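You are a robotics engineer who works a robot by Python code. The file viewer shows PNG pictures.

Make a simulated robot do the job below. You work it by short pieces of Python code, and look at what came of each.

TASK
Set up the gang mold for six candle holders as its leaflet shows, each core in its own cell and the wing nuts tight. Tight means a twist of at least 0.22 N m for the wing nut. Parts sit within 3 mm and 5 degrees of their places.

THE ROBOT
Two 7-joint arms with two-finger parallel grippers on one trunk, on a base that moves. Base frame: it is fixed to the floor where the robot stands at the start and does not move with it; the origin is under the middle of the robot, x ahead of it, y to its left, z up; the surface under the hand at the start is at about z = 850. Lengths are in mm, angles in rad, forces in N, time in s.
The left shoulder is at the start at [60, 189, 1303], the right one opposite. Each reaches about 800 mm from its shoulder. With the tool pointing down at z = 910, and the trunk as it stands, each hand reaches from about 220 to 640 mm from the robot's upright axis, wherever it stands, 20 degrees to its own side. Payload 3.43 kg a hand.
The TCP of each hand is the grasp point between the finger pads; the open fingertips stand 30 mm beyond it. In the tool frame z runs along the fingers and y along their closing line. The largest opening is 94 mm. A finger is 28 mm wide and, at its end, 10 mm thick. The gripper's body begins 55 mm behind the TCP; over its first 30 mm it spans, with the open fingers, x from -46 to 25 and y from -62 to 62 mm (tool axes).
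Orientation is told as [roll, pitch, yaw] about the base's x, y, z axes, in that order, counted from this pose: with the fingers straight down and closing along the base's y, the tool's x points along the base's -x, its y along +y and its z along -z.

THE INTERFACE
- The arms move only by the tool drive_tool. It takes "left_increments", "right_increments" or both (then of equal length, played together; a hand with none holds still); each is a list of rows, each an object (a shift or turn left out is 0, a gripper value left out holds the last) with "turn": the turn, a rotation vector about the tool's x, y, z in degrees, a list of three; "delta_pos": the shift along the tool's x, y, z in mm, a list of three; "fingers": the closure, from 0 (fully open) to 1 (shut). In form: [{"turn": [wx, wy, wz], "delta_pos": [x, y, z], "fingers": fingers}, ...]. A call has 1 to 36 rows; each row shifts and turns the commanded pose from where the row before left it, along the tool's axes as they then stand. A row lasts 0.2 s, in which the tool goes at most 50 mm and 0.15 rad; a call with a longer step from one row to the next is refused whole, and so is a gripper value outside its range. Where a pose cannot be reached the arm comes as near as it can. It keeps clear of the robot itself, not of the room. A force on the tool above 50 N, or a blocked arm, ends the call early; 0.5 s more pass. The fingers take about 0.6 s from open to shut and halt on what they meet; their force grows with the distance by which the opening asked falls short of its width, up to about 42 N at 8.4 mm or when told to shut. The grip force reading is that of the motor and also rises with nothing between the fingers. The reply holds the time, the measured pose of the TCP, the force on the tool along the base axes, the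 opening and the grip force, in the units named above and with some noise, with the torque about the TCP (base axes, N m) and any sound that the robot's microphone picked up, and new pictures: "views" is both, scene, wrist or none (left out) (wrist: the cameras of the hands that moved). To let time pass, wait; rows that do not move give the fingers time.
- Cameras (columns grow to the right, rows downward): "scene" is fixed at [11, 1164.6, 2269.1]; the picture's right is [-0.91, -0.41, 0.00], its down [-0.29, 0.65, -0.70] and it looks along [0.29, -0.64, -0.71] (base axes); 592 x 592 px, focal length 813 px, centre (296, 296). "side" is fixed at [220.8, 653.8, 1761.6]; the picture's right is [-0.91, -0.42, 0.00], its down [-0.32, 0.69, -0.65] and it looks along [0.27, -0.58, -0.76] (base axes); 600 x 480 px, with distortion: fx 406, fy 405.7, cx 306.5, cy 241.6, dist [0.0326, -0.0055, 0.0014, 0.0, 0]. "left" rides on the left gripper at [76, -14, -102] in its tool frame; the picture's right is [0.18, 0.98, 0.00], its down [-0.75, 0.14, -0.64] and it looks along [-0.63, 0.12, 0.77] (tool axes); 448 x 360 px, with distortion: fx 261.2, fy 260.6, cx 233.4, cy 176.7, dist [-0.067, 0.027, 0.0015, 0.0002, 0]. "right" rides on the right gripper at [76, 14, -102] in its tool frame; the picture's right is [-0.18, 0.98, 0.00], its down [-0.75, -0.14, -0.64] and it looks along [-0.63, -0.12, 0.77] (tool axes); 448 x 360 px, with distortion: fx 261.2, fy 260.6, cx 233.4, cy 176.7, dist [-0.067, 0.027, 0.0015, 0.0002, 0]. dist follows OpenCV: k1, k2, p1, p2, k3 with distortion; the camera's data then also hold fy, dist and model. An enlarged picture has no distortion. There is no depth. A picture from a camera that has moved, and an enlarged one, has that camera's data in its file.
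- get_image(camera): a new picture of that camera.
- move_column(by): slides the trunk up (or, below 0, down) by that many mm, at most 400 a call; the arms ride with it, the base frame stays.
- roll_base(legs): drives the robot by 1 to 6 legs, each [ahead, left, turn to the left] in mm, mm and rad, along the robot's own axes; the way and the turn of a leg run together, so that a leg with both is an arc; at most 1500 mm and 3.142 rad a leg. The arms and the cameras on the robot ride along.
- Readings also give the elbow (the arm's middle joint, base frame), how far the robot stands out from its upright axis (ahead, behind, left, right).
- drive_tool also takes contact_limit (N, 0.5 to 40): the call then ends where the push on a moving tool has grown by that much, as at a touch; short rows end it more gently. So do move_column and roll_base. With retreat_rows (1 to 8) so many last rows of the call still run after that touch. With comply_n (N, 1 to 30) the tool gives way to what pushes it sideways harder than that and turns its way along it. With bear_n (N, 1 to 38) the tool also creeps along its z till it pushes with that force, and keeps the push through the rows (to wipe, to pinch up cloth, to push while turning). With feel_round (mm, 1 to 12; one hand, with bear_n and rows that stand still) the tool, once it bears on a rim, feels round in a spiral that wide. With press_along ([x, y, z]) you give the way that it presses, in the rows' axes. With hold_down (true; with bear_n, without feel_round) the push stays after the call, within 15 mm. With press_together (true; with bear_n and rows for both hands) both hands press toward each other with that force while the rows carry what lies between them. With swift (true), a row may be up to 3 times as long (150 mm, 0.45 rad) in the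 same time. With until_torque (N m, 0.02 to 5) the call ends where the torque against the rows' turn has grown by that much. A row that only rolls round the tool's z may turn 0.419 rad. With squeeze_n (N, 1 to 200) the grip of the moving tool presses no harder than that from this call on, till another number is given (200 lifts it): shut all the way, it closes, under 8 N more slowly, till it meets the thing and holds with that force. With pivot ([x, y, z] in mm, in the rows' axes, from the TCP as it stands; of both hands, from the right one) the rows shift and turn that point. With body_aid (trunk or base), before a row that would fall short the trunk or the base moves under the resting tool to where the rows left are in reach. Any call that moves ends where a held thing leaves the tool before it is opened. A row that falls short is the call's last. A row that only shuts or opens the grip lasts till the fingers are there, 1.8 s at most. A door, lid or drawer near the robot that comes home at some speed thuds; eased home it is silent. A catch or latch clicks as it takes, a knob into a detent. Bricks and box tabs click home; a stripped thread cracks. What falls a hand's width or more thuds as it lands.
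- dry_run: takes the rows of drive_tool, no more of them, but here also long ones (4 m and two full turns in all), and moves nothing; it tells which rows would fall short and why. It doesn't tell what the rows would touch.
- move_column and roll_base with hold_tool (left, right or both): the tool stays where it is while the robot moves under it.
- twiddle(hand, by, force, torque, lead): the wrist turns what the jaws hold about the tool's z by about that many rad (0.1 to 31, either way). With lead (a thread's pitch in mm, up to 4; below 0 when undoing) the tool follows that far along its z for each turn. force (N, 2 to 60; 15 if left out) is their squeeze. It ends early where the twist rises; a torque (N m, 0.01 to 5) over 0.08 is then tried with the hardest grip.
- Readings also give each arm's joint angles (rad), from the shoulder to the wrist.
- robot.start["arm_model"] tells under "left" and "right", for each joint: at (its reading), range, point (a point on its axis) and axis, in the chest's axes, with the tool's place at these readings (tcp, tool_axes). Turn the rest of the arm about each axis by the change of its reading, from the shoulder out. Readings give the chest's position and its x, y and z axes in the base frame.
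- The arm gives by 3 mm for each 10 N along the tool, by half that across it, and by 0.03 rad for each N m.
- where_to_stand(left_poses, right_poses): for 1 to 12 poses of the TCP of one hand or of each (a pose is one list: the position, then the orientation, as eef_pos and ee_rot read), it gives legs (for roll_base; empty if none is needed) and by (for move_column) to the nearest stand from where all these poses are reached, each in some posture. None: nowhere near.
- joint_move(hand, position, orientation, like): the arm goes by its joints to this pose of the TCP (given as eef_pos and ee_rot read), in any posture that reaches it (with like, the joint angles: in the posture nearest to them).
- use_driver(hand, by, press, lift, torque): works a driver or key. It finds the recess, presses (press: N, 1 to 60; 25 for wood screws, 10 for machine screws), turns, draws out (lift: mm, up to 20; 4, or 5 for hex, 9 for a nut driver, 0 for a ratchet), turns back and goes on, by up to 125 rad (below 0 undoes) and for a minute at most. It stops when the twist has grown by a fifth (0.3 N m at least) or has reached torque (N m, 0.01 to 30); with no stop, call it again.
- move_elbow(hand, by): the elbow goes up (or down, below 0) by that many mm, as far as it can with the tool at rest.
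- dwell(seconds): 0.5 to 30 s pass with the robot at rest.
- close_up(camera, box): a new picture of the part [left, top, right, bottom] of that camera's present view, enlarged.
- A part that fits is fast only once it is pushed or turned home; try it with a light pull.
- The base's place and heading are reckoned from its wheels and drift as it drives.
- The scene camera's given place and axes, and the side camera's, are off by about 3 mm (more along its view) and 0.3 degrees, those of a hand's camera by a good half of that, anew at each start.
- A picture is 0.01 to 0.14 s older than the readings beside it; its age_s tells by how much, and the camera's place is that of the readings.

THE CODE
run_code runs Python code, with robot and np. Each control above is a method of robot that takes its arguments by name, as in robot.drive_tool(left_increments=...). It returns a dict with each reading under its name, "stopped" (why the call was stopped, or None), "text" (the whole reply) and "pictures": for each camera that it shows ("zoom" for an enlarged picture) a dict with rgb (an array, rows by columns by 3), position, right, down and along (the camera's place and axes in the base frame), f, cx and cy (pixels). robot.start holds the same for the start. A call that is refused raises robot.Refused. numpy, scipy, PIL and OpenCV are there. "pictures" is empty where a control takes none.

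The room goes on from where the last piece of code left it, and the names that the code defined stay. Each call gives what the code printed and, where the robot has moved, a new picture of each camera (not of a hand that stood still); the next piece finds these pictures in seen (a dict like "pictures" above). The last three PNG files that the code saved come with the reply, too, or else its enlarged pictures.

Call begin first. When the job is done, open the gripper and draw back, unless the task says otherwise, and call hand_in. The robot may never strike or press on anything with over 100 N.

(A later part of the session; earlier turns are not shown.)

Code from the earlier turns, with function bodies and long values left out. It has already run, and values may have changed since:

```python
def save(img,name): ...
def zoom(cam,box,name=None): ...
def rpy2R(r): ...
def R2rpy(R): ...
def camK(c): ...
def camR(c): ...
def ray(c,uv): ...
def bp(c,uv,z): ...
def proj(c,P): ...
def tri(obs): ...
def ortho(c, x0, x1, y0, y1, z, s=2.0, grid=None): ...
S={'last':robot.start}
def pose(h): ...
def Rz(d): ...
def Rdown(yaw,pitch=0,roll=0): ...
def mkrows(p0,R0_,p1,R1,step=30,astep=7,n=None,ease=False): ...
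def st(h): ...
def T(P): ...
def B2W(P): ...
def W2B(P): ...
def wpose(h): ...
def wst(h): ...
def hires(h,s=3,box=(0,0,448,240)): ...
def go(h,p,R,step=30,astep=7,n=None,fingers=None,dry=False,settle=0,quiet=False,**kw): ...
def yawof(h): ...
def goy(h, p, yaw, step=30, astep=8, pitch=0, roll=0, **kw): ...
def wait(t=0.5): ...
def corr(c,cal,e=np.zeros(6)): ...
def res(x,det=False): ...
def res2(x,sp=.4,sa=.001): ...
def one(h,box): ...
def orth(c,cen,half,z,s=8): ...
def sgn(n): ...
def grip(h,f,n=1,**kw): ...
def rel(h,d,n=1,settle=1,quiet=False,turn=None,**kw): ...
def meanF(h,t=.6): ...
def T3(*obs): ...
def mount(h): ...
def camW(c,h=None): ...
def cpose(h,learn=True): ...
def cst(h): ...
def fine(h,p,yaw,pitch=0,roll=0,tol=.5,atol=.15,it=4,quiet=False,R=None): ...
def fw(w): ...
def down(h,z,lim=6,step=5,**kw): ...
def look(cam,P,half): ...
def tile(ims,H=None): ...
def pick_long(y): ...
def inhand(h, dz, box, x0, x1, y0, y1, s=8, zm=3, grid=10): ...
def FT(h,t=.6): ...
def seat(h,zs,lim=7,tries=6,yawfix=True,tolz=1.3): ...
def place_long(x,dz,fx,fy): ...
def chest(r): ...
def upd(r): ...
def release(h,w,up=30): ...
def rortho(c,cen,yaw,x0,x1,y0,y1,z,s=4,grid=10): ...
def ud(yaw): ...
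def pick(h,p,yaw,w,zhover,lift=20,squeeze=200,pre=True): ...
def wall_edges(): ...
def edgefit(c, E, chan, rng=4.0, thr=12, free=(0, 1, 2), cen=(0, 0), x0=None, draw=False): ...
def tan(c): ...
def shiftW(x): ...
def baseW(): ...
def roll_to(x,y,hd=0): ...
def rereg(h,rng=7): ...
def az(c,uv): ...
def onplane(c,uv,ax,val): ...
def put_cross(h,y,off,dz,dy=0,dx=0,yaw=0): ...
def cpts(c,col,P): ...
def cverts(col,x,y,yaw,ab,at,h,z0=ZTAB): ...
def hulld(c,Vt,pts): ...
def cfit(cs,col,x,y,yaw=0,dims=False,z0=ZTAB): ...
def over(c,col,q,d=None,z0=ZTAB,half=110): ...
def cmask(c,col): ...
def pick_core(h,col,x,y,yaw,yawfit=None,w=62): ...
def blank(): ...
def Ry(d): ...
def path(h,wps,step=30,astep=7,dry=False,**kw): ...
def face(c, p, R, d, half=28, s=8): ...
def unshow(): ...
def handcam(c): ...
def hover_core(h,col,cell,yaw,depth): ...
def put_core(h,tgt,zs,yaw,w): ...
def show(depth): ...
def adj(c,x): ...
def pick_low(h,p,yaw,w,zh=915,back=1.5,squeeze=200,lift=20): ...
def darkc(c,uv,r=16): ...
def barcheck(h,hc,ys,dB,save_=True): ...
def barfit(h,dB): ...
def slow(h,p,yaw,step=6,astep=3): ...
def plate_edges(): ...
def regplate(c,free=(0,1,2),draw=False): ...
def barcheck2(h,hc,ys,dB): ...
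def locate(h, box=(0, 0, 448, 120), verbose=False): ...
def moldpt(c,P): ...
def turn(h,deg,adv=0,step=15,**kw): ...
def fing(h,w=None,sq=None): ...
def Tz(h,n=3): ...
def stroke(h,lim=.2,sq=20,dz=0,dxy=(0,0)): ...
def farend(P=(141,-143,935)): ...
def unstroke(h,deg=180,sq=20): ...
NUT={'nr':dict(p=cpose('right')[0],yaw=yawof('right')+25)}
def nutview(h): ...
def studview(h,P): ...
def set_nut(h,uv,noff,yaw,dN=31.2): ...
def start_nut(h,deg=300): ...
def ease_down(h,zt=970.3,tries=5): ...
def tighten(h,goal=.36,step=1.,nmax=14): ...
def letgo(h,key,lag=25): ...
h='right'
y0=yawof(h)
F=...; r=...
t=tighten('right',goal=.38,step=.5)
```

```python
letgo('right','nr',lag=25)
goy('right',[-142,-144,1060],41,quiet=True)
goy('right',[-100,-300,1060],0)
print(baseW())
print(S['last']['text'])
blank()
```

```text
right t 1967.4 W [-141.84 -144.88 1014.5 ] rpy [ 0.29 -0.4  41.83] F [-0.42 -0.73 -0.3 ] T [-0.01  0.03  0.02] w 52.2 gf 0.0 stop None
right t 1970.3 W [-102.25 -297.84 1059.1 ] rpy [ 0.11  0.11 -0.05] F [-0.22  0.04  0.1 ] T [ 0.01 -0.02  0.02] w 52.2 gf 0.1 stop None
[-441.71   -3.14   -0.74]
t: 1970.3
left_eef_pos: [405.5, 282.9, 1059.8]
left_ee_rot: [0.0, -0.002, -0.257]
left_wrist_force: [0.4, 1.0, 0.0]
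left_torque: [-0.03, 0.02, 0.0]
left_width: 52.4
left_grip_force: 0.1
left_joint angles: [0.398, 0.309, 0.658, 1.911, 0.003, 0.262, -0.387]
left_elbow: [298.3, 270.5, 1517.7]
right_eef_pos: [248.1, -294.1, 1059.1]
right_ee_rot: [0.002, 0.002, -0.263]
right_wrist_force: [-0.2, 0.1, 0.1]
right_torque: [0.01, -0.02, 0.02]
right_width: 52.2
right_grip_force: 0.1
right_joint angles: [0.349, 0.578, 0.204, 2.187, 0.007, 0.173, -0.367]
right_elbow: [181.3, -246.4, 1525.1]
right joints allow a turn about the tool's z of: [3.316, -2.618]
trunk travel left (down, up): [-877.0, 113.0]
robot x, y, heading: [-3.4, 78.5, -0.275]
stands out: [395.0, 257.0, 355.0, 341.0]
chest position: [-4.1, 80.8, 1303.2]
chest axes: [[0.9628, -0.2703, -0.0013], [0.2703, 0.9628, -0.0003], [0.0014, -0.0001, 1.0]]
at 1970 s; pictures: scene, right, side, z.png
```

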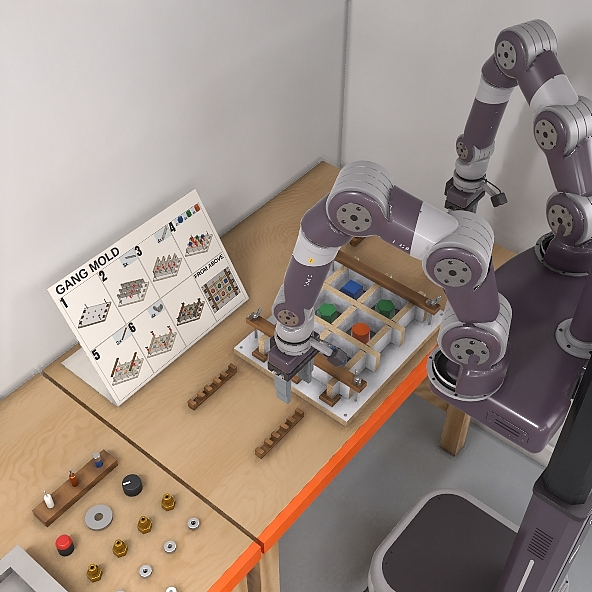

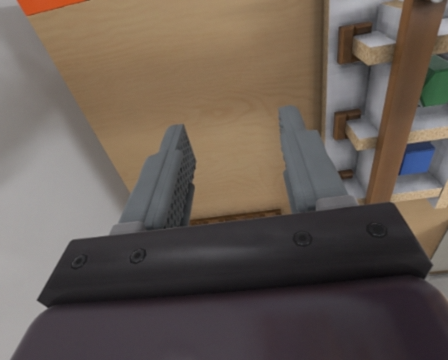

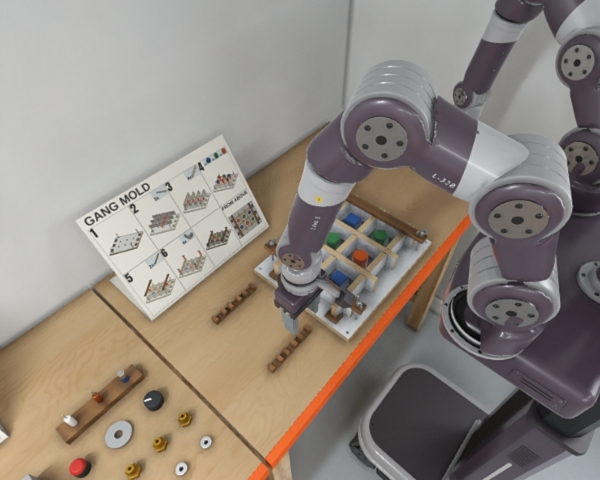

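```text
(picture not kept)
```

```python
roll_to(-316,-3)
h='left'
cst(h)
goy(h,[142,143.5,1060],70,dry=True)
goy(h,[60,143.5,1060],30,quiet=True)
goy(h,[142,143.5,1050],70,step=15,quiet=True,contact_limit=6)
slow(h,[142,143.5,1000],70)
fine(h,[142,143.5,1000],70)
c=look(h,[142,143.5,945],45)
save(tile([c['rgb'],ortho(c,117,167,119,169,946.8,8,5)]),'a.png')
```

```text
base [-319.23   -0.41   -0.57] None
left cW [  25.36  299.4  1059.74] rpy [-0.1  -0.02  0.32] F [ 0.53 -0.06  0.  ] T [-0.01 -0.01 -0.01] w 52.4 gf 0.0
every row is in reach
left cW [ 144.25  143.   1001.24] rpy [ 0.21  0.21 69.91] F [-1.02  0.35 -0.8 ] T [-0.02  0.03 -0.02] w 52.4 gf 0.0
at 1984 s; pictures: scene, right, left, side, a.png
```

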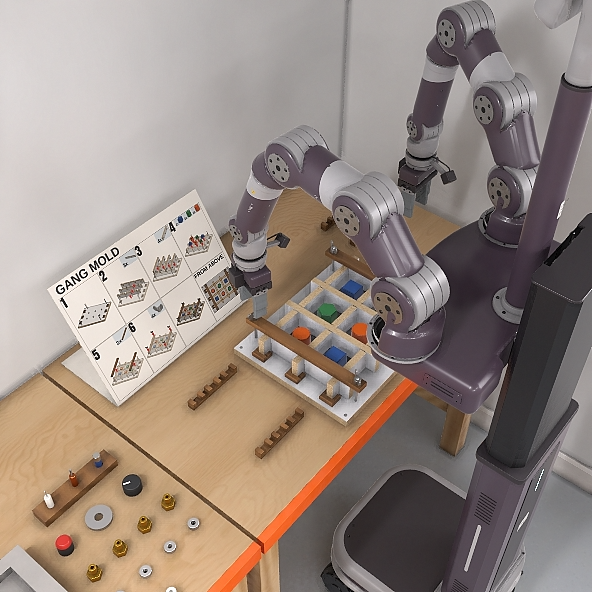

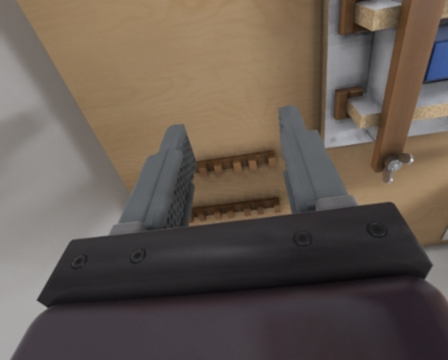

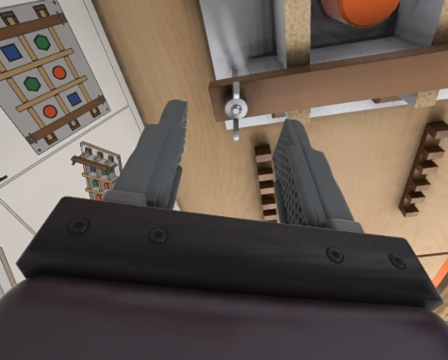

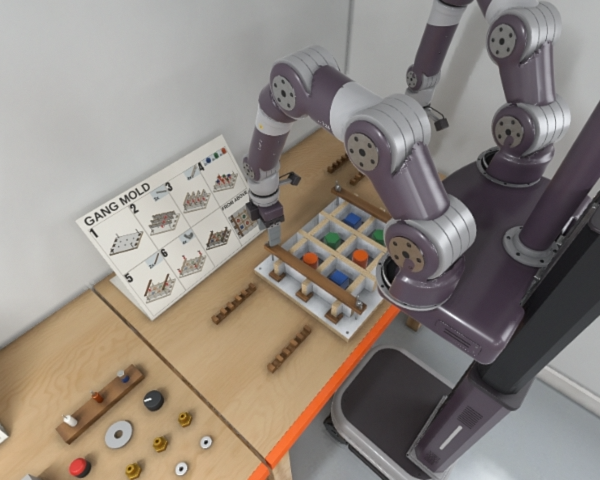

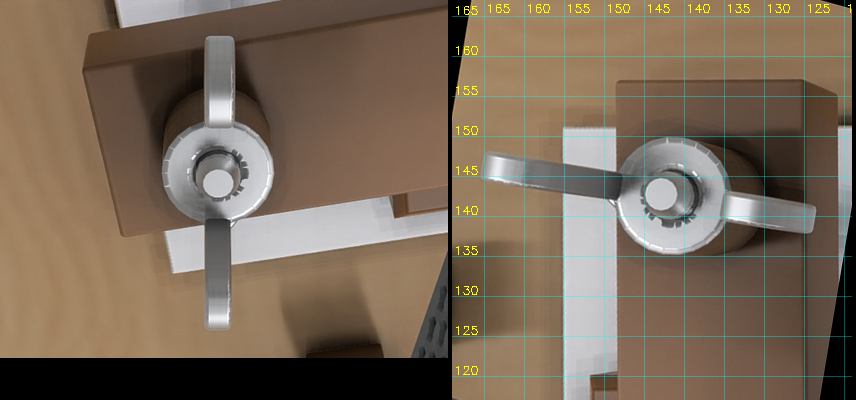

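```python
h='left'
fine(h,[143,142.8,1000],72,quiet=True)
r=down(h,968.8,lim=4,step=3);assert not r['stopped']
fine(h,[143,142.8,968.6],72)
fing(h,None,20);cst(h);print(FT(h))
y0=yawof(h)
r=turn(h,180,step=5.2,until_torque=.17);t,F=Tz(h,2);print(round((y0-yawof(h))%360,1),t,F,S['last'][h+'_width'])
save(nutview(h),'a.png')
```

```text
left cW [143.31 144.35 968.9 ] rpy [-0.09  0.03 71.98] F [ 0.12 -0.07 -0.3 ] T [ 0.01 -0.02  0.  ] w 52.4 gf 0.1
left cW [142.32 144.41 968.43] rpy [ 0.13  0.04 71.84] F [-2.92  0.46 -0.1 ] T [ 0.03  0.1  -0.03] w 14.0 gf 20.7
(array([-2.44,  1.53,  0.13]), array([ 0.05,  0.1 , -0.03]))
>> stopped in row 31 (left hand): the torque grew by the amount asked; the commanded pose is now the measured one []
147.1 -0.055 [-2.14 -0.91 -0.11] 13.3
at 2005 s; pictures: scene, left, side, a.png
```

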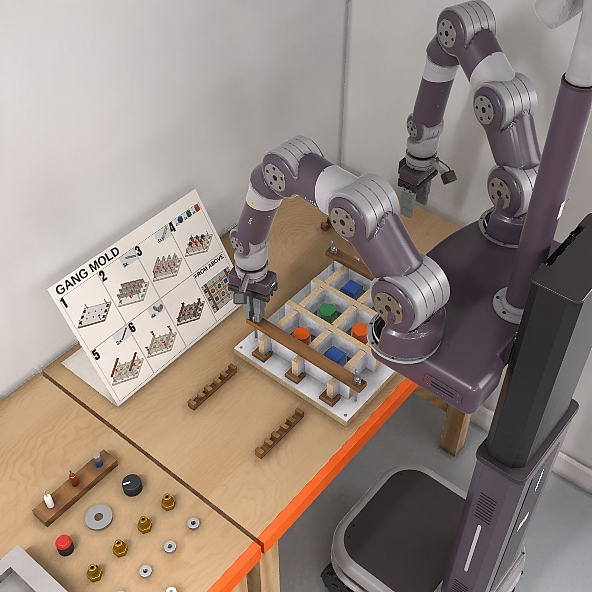

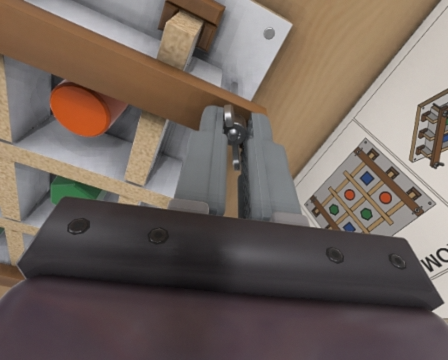

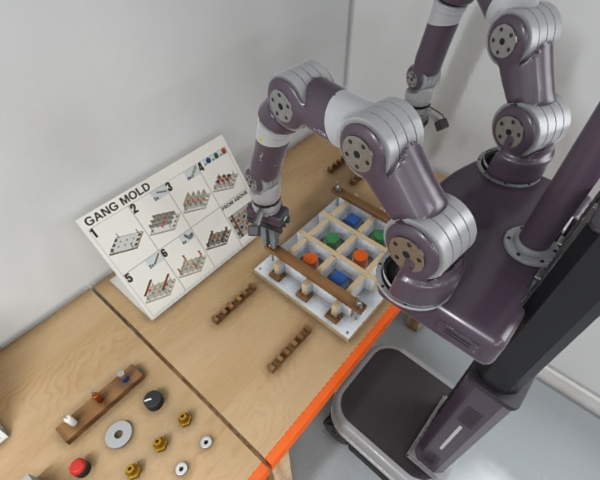

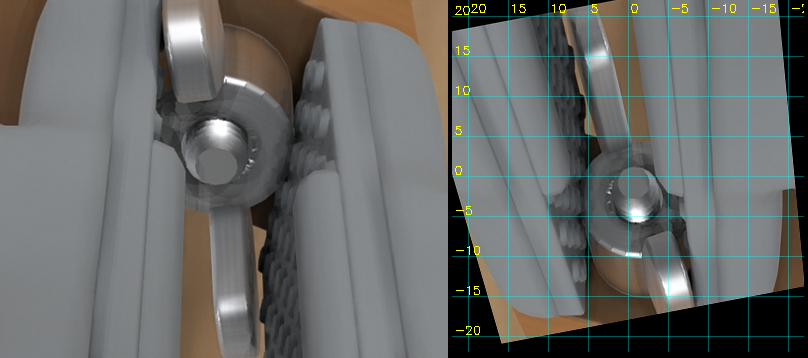

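```python
h='left'
fing(h,52);turn(h,-180,step=20);fing(h,None,25);y0=yawof(h);print(y0,S['last'][h+'_width'])
for i in range(13):
    r=turn(h,15,step=3,until_torque=.3);t,F=Tz(h,2)
    print(round((y0-yawof(h))%360,1),round(t,3),F,S['last'][h+'_width'])
    if r['stopped'] or t>.25: break
t=tighten(h,goal=.38,step=.5)
cst(h)
save(nutview(h),'a.png')
```

```text
104.62823490975481 13.3
14.8 0.065 [-1.86 -1.08  0.04] 13.3
29.9 0.095 [-2.95 -3.47 -0.15] 13.3
44.9 0.075 [-3.47  1.58 -0.15] 13.3
59.8 0.135 [-4.2   1.43  0.06] 13.3
>> stopped in row 3 (left hand): the torque grew by the amount asked; the commanded pose is now the measured one []
63.3 0.235 [ 1.03  1.49 -0.13] 13.4
[(0.2, 0.4, 13.4), ('hold', 0.4)] [1.34 0.96 0.11]
left cW [142.06 142.   967.89] rpy [ 0.12  0.61 41.07] F [1.45 1.94 0.  ] T [-0.02 -0.08  0.43] w 13.4 gf 25.1
at 2028 s; pictures: scene, left, side, a.png
```

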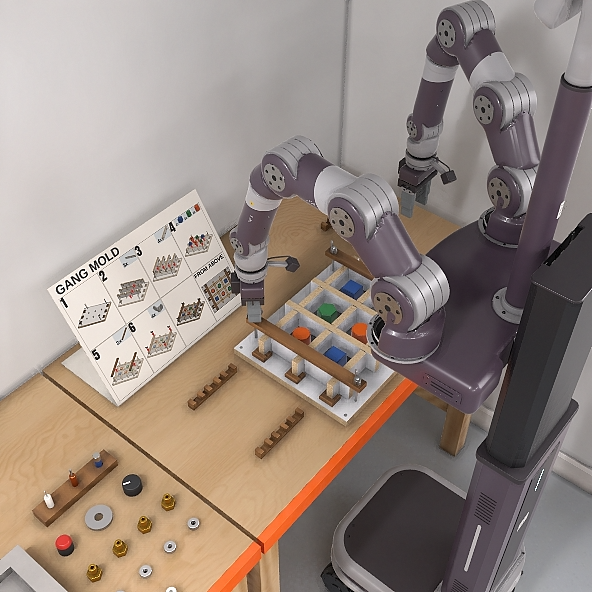

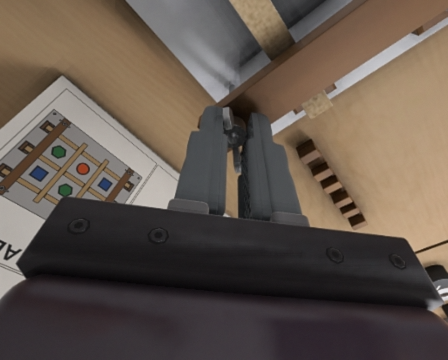

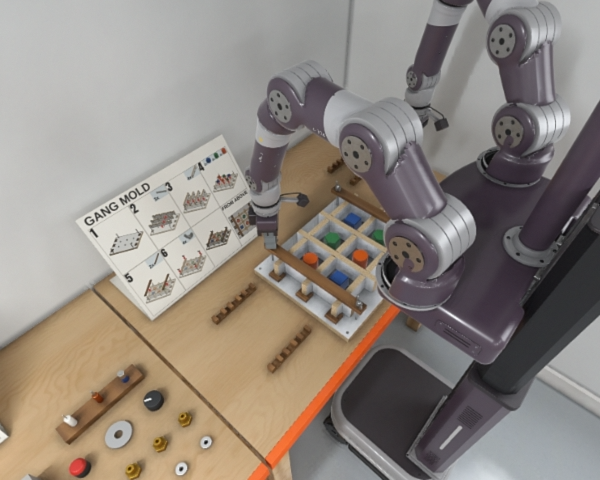

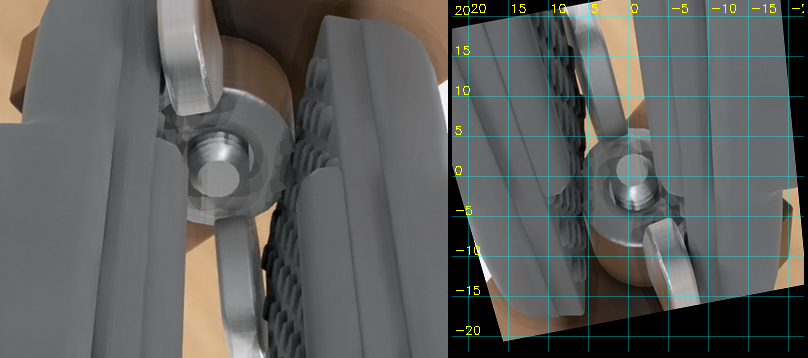

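```python
letgo('left','fl',lag=13)
goy('left',[142,143,1060],41,quiet=True,step=15)
goy('left',[20,300,1060],0,quiet=True)
h='right'
goy(h,[142,-143.5,1050],-40,step=20,quiet=True,contact_limit=6,fingers=fw(52))
slow(h,[142,-143.5,1000],-40)
fine(h,[142,-143.5,1000],-40)
c=look(h,[142,-143.5,945],45)
save(tile([c['rgb'],ortho(c,117,167,-169,-119,946.8,8,5)]),'a.png')
```

```text
left t 2032.3 W [ 143.33  142.53 1012.6 ] rpy [ 0.23  0.69 41.49] F [-0.2  -0.78 -0.1 ] T [-0.03  0.    0.02] w 52.3 gf 0.0 stop None
right cW [ 141.67 -143.49 1000.04] rpy [ -0.     0.   -40.07] F [-0.11  0.8  -0.8 ] T [-0.02  0.03 -0.01] w 52.2 gf 0.1
at 2049 s; pictures: scene, right, left, side, a.png
```

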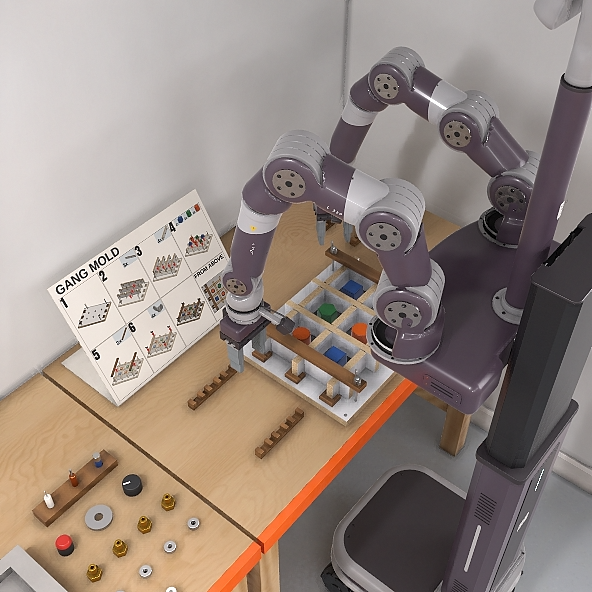

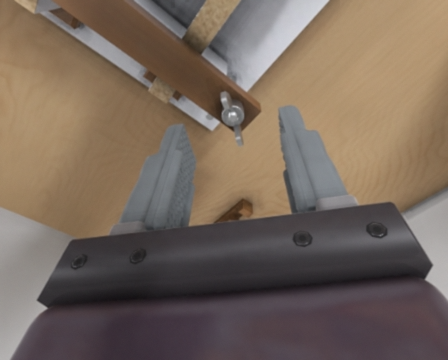

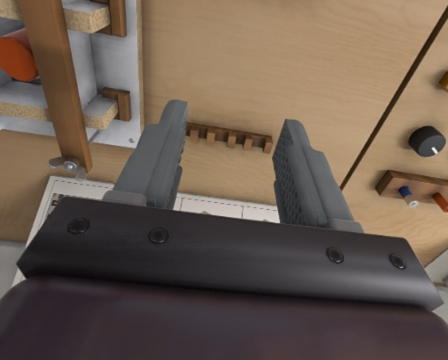

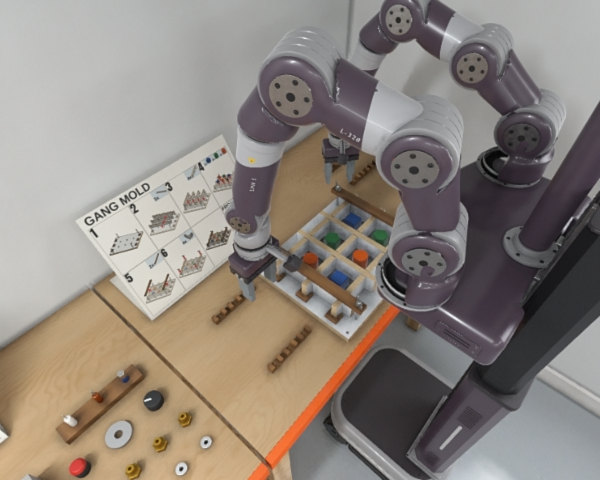

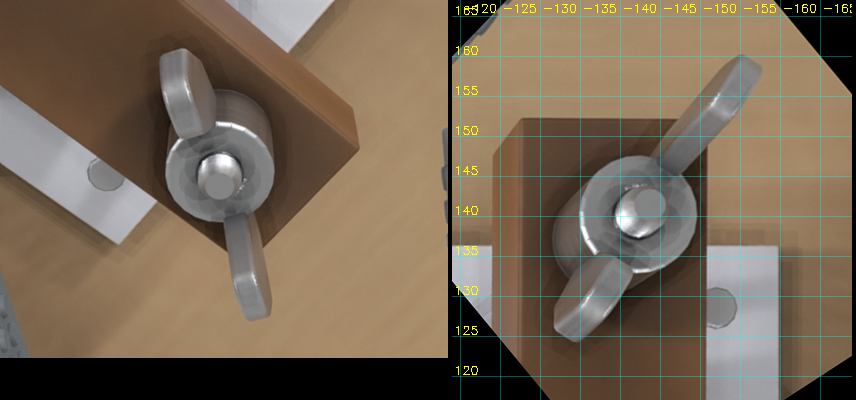

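```python
h='right'
fine(h,[141.6,-143.7,1000],-46,quiet=True)
r=down(h,968.8,lim=4,step=3);assert not r['stopped']
fine(h,[141.6,-143.7,968.4],-46)
fing(h,None,25);cst(h);print(FT(h))
y0=yawof(h)
for i in range(8):
    r=turn(h,2,step=1,until_torque=.3);t,F=Tz(h,2)
    print(round((y0-yawof(h)+180)%360-180,1),round(t,3),F,S['last'][h+'_width'])
    if r['stopped'] or t>.25: break
save(nutview(h),'a.png')
```

```text
right cW [ 141.51 -143.42  968.57] rpy [ -0.05  -0.01 -45.96] F [ 0.42 -0.41  0.1 ] T [-0.01  0.02 -0.02] w 52.2 gf 0.1
right cW [ 140.92 -144.2   970.68] rpy [  0.07  -0.04 -46.11] F [2.71 0.31 2.4 ] T [-0.02 -0.03 -0.08] w 13.7 gf 24.1
(array([ 3.1 , -0.06,  1.96]), array([-0.01, -0.07, -0.03]))
2.1 -0.06 [ 2.72 -0.35  2.  ] 13.6
3.8 0.05 [ 2.82 -0.44  2.32] 13.3
5.6 0.175 [ 3.15 -0.81  0.06] 13.4
6.9 0.42 [ 3.27 -1.31  0.48] 13.6
at 2066 s; pictures: scene, right, side, a.png
```

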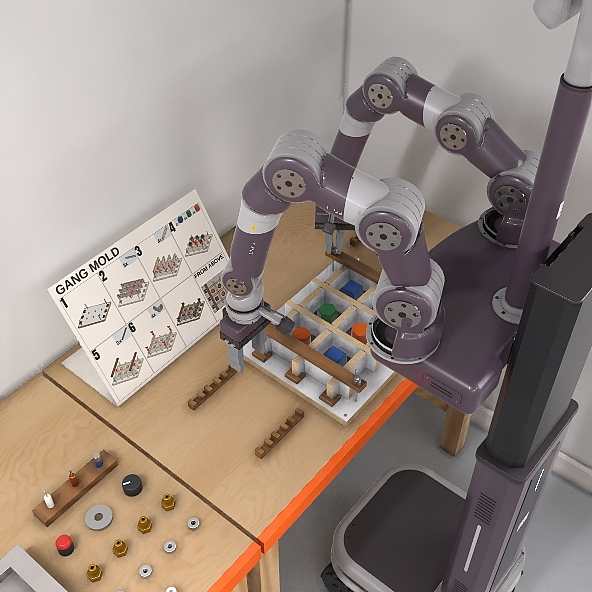

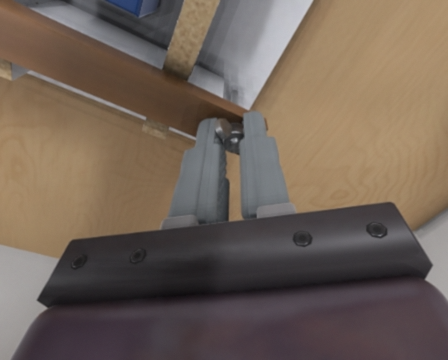

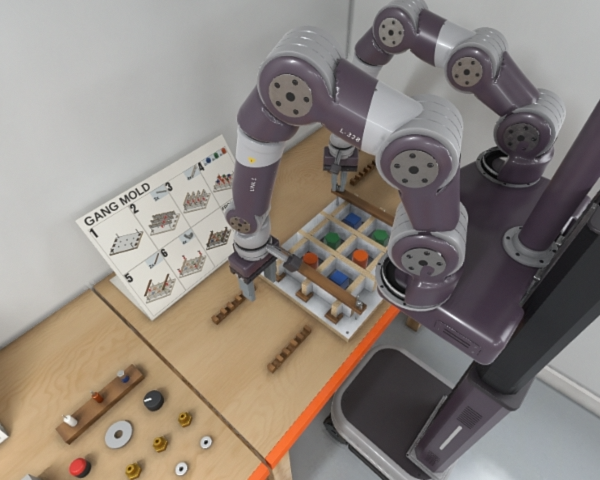

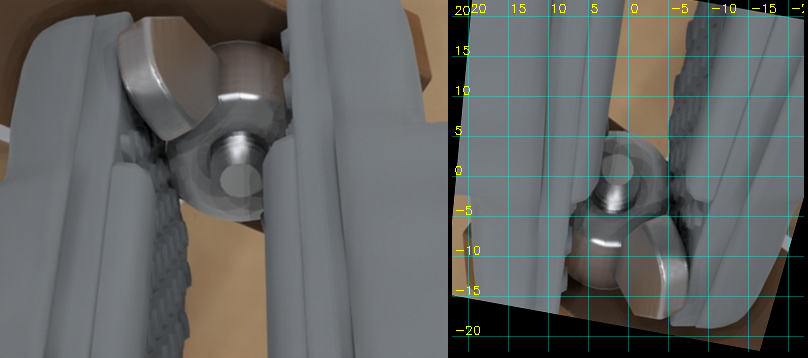

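```python
print(Tz('right',4))
letgo('right','fr',lag=25)
goy('right',[142,-143.5,1060],-52,quiet=True,step=15)
goy('right',[20,-300,1060],0,quiet=True)
roll_to(-441,-3)
h='left'
print(NUT['nl'])
goy(h,[-142,143.5,1050],-55,step=20,quiet=True,contact_limit=6,fingers=fw(52))
slow(h,[-142,143.5,1000],-55)
fine(h,[-142,143.5,1000],-55)
c=look(h,[-142,143.5,945],45)
save(tile([c['rgb'],ortho(c,-167,-117,119,169,946.8,8,5)]),'a.png')
```

```text
(np.float64(0.395), array([ 3.49, -1.1 ,  0.34]))
right t 2071.6 W [ 140.53 -143.05 1013.8 ] rpy [ -0.17  -0.29 -52.82] F [ 0.32 -0.02 -0.2 ] T [0.03 0.01 0.02] w 51.5 gf 0.1 stop None
base [-440.35   -4.33   -0.51] None
{'p': array([-143.03,  144.19,  968.6 ]), 'yaw': np.float64(-48.586821457697035)}
left cW [-143.88  142.53 1000.53] rpy [ -0.07   0.   -54.82] F [-0.67  0.96 -0.6 ] T [-0.02  0.03  0.03] w 52.3 gf 0.0
at 2090 s; pictures: scene, right, left, side, a.png
```

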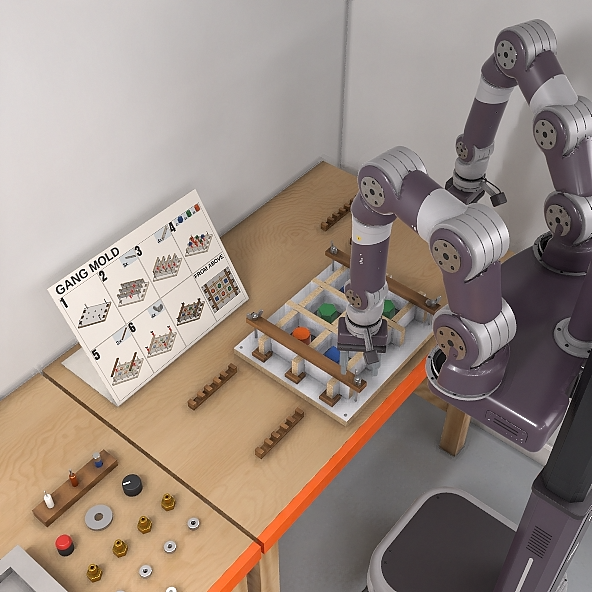

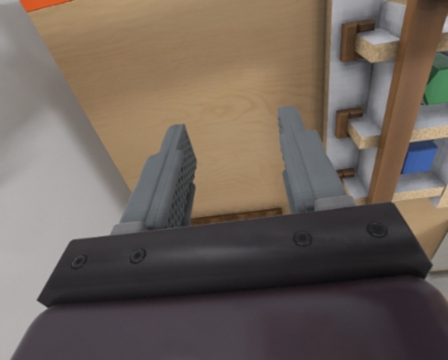

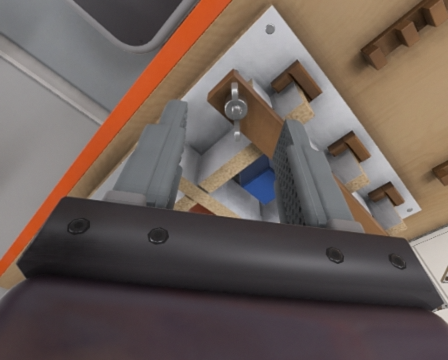

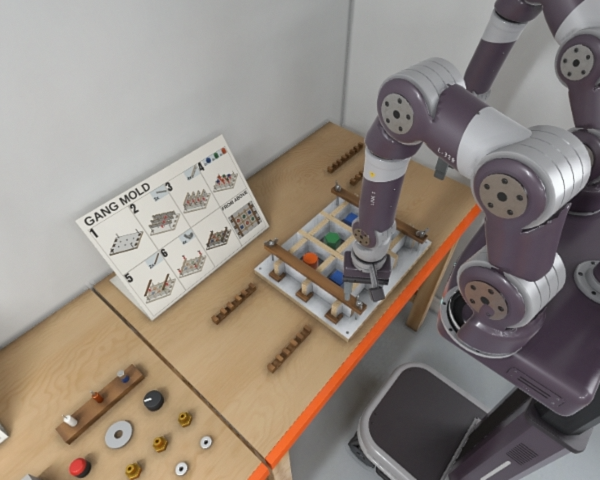

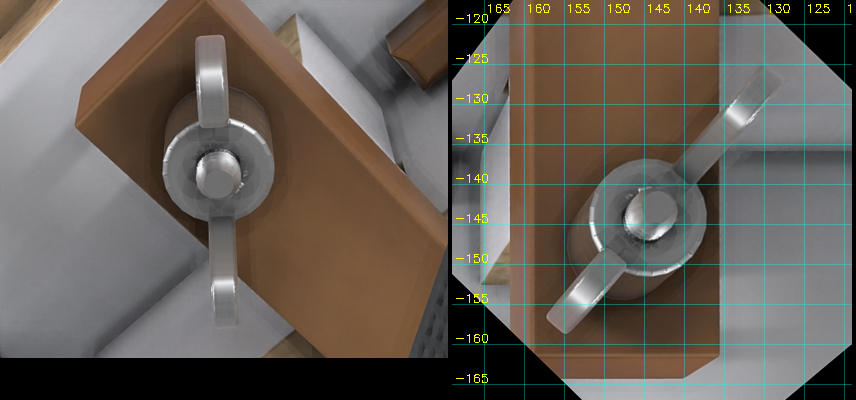

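```python
h='left'
fine(h,[-143,143.2,1000],-55,quiet=True)
r=down(h,968.8,lim=4,step=3);assert not r['stopped']
fine(h,[-143,143.2,968.4],-55)
fing(h,None,25);cst(h);print(FT(h))
y0=yawof(h)
for i in range(12):
    r=turn(h,1,step=1,until_torque=.3);t,F=Tz(h,2)
    print(round(yawof(h),1),round(t,3),F,S['last'][h+'_width'])
    if r['stopped'] or t>.25: break
if t<.35: tighten(h,goal=.36,step=.5)
print(Tz(h,4))
save(nutview(h),'a.png')
```

```text
left cW [-143.33  143.01  968.6 ] rpy [  0.11  -0.09 -55.07] F [-0.23  0.46 -0.3 ] T [-0.04 -0.04 -0.01] w 52.3 gf 0.0
left cW [-142.04  143.17  967.84] rpy [  0.05  -0.13 -55.19] F [6.09 2.77 2.7 ] T [ 0.09 -0.11 -0.04] w 13.6 gf 24.1
(array([6.01, 3.56, 2.17]), array([ 0.1 , -0.11, -0.07]))
-56.0 -0.08 [ 4.39  1.01 -0.12] 13.6
-57.1 -0.035 [3.38 3.39 2.87] 13.5
-58.0 -0.075 [3.76 1.41 1.27] 13.5
-58.9 0.0 [3.49 1.81 1.58] 13.5
-59.8 0.125 [3.83 3.47 0.37] 13.5
-60.5 0.17 [3.01 3.63 2.66] 13.6
-61.2 0.345 [3.58 3.07 0.16] 13.7
[(0.2, 0.425, 13.7), ('hold', 0.416)] [2.94 3.19 0.12]
(np.float64(0.39), array([ 3.01,  3.23, -0.14]))
at 2118 s; pictures: scene, left, side, a.png
```

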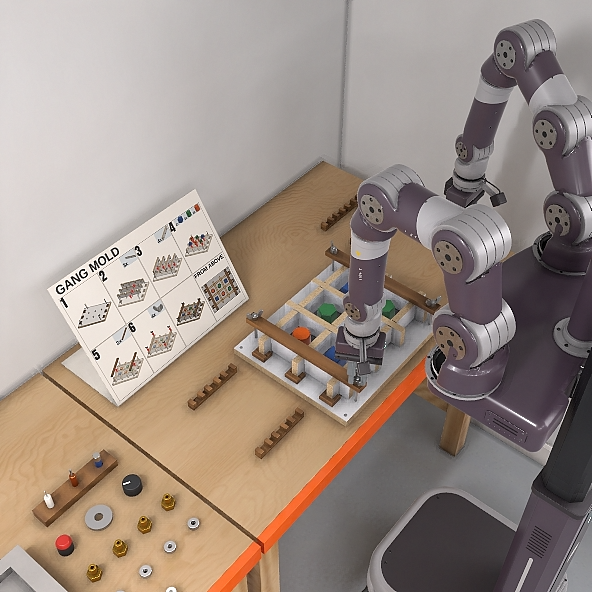

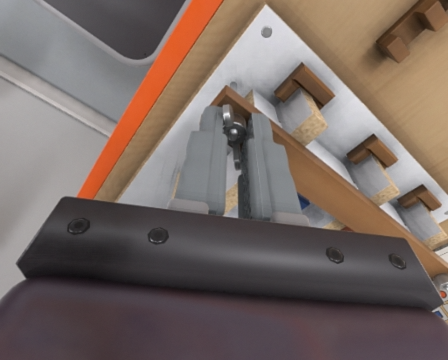

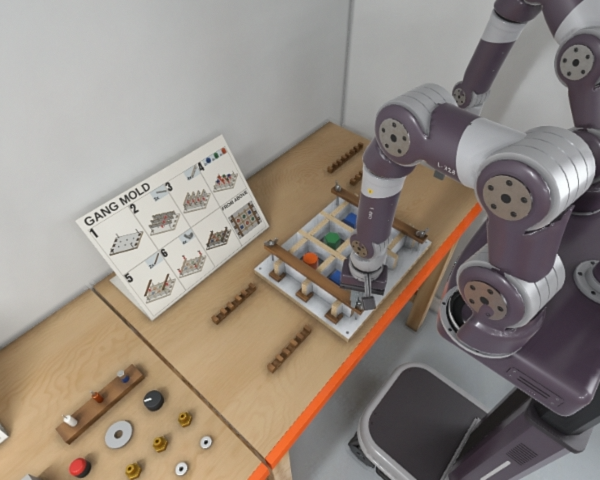

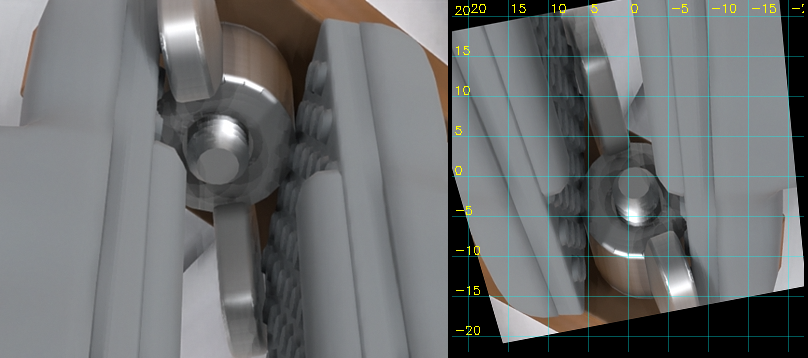

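```python
letgo('left','nl',lag=13)
goy('left',[-142,143,1070],-60,quiet=True,step=15)
goy('left',[-100,320,1100],0,quiet=True,fingers=0)
fing('right',94)
def big(cam,box):
    return robot.close_up(camera=cam,box=box)['pictures']['zoom']['rgb']
save(big('side',[70,130,280,320]),'l.png')
blank()
```

```text
left t 2122.6 W [-141.27  142.07 1012.3 ] rpy [ -0.11   0.   -61.24] F [ 0.01 -0.82 -0.2 ] T [-0.02 -0.01 -0.03] w 52.4 gf 0.1 stop None
at 2128 s; pictures: scene, right, left, side, l.png, z.png
```

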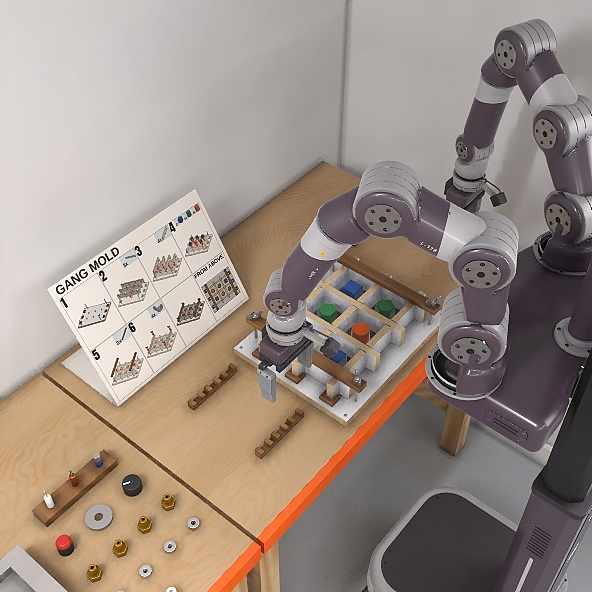

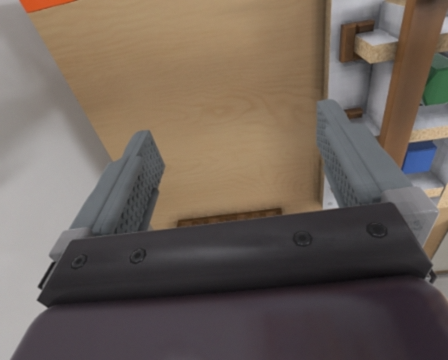

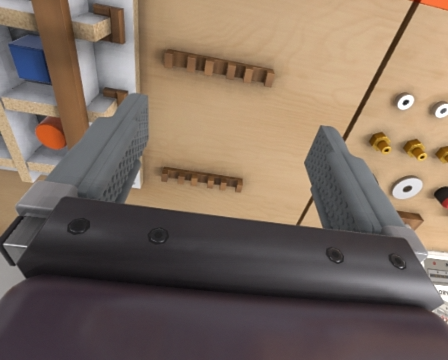

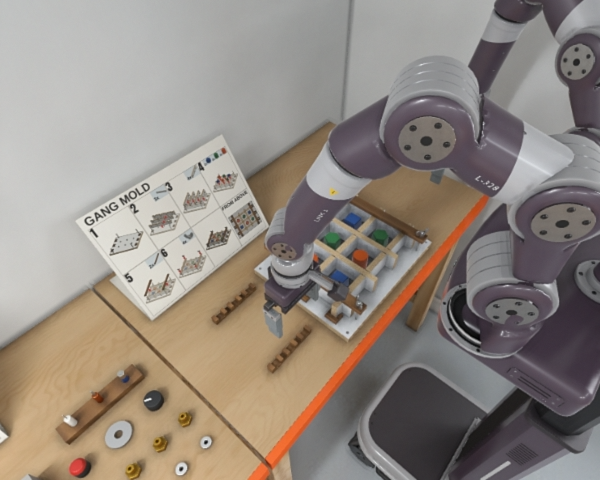

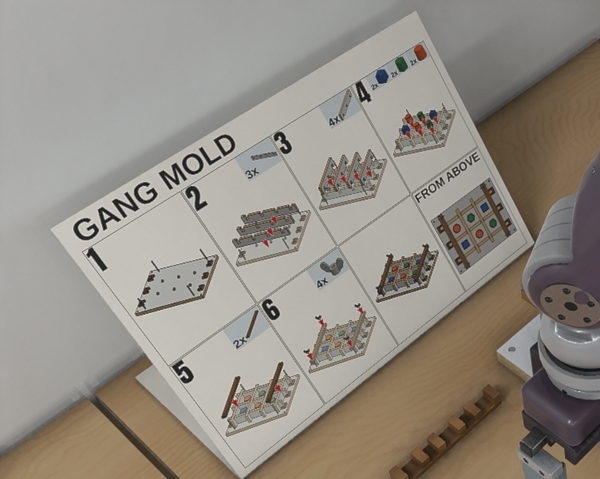

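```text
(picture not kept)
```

```python
h='left'
goy(h,[-130,20,1190],0,dry=True)
goy(h,[-130,20,1190],0,quiet=True,step=20)
wait(1)
c=hires(h,3,(60,0,400,220))
o=ortho(c,-175,175,-210,210,921,2.2,None)
save(o,'top.png')
save(c['rgb'],'raw.png')
z=robot.close_up(camera='scene',box=[185,255,255,325])['pictures']['zoom']['rgb'];save(z,'leaf.png')
```

```text
every row is in reach
at 2133 s; pictures: scene, left, side, top.png, raw.png, leaf.png
```

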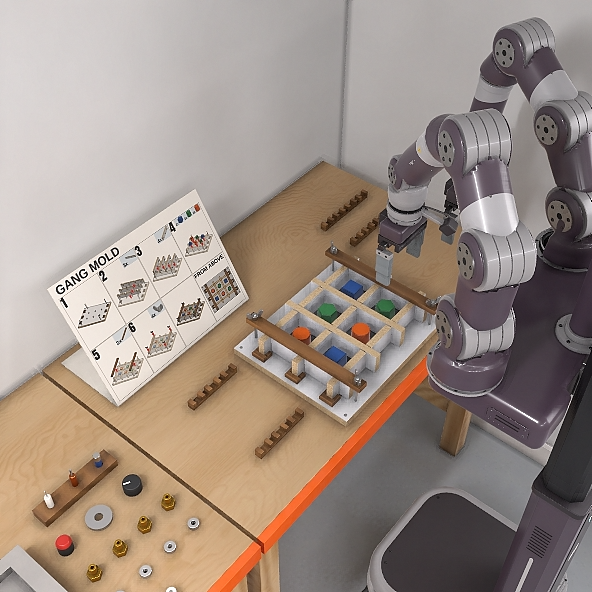

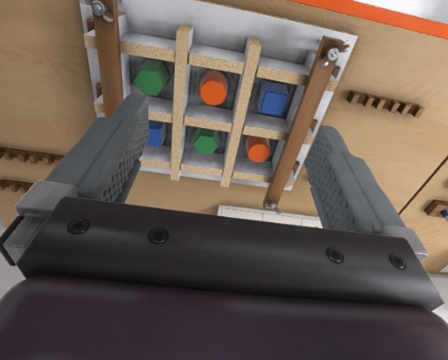

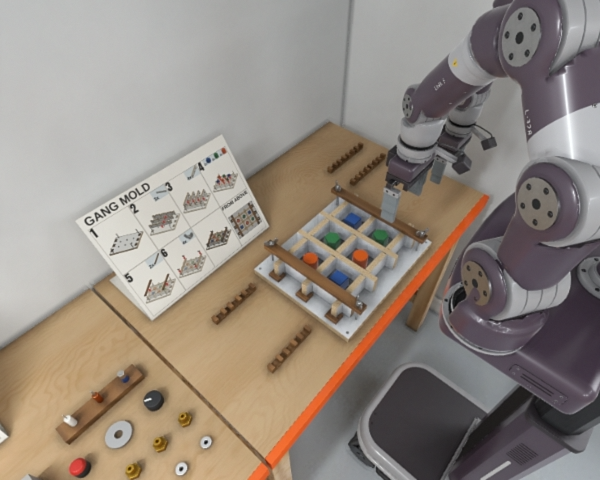

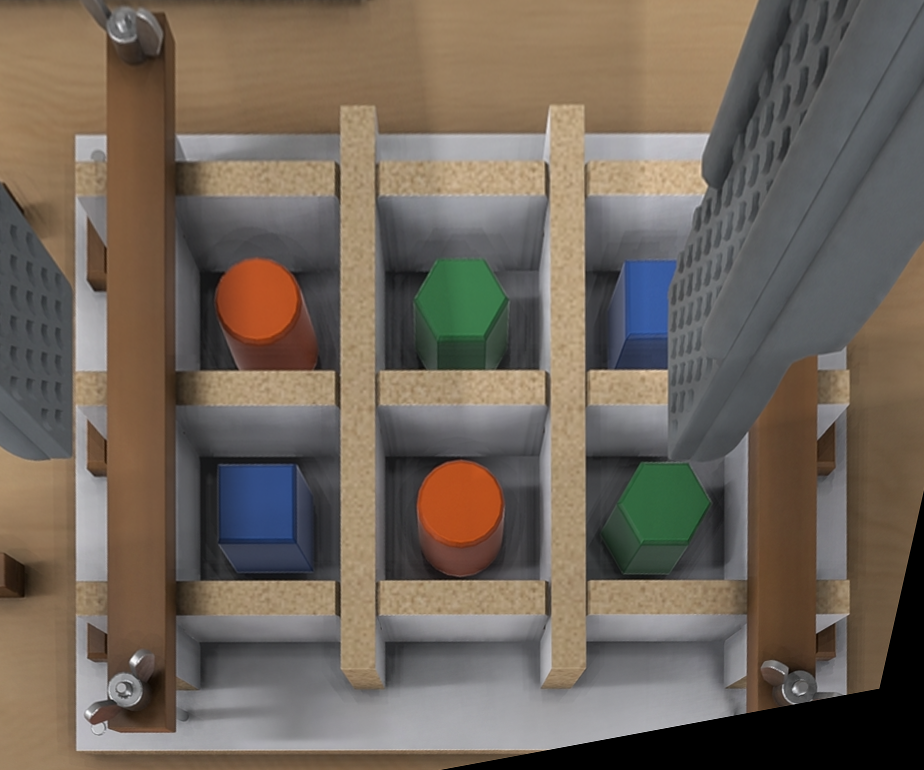

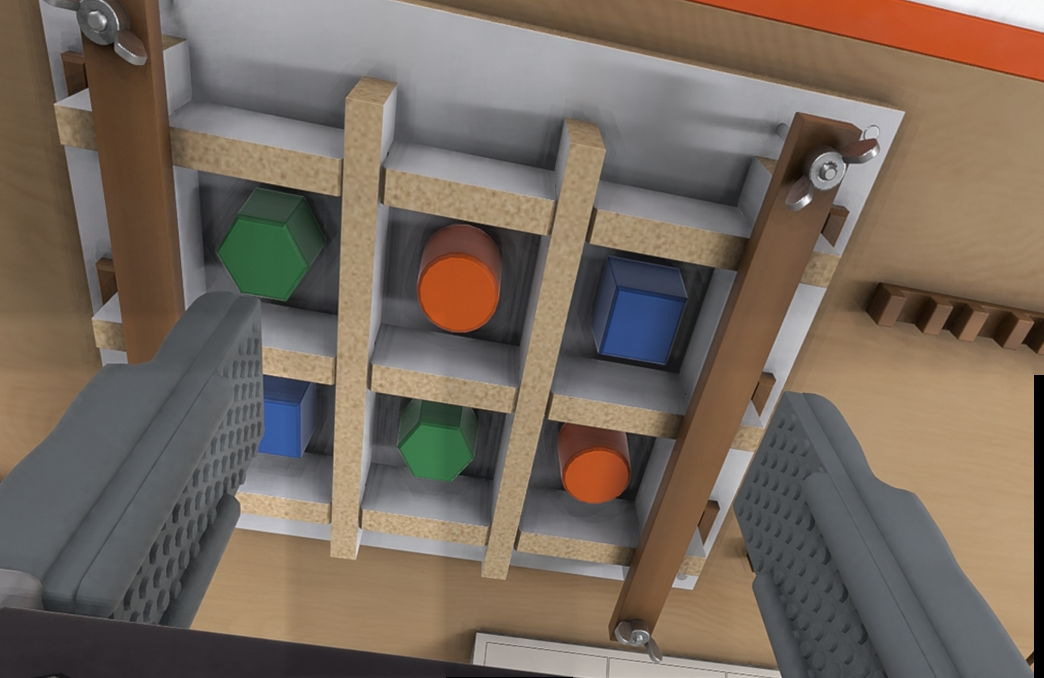

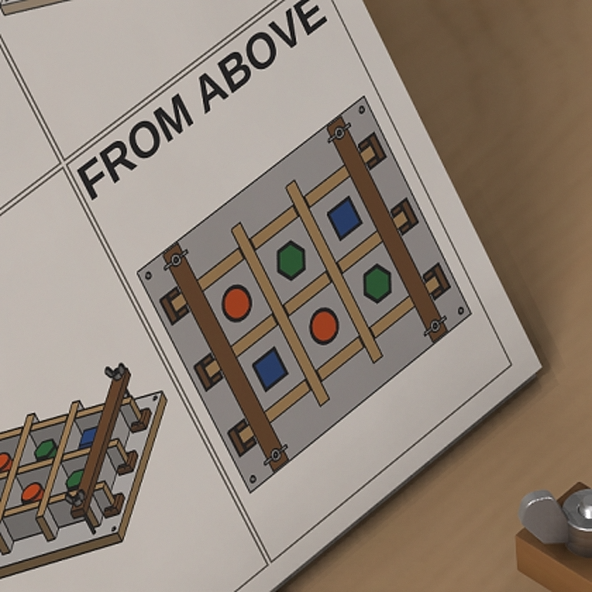

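```python
goy('left',[-130,300,1150],0,quiet=True,step=20)
goy('right',[-130,-290,1150],0,quiet=True,step=20)
roll_to(-560,-3)
wait(2)
def mosaic(cam,box,n=2):
    x0,y0,x1,y1=box;w=(x1-x0)/n;hh=(y1-y0)/n
    return np.vstack([np.hstack([robot.close_up(camera=cam,box=[x0+i*w,y0+j*hh,x0+(i+1)*w,y0+(j+1)*hh])['pictures']['zoom']['rgb'] for i in range(n)]) for j in range(n)])
save(mosaic('scene',[228,220,452,444]),'m.png')
a=robot.start['pictures']['scene']['rgb'];b=robot.get_image(camera='scene')['pictures']['scene']['rgb']
save(tile([a,b]),'cmp.png')
print(S['last']['left_width'],S['last']['right_width']);wst('left');wst('right')
```

```text
base [-564.41   -8.1    -0.57] None
94.3 94.3
left t 2143.2 W [-249.05  303.76 1147.4 ] rpy [ 0.06 -0.06 -0.17] F [-0.54  0.48  1.3 ] T [ 0.01 -0.01  0.01] w 94.3 gf 0.0 stop None
right t 2143.2 W [-251.55 -288.2  1151.1 ] rpy [-0.17 -0.06  0.12] F [-0.61  1.49 -0.7 ] T [-0.04 -0.03  0.01] w 94.3 gf 0.0 stop None
at 2143 s; pictures: scene, right, left, side, m.png, cmp.png
```

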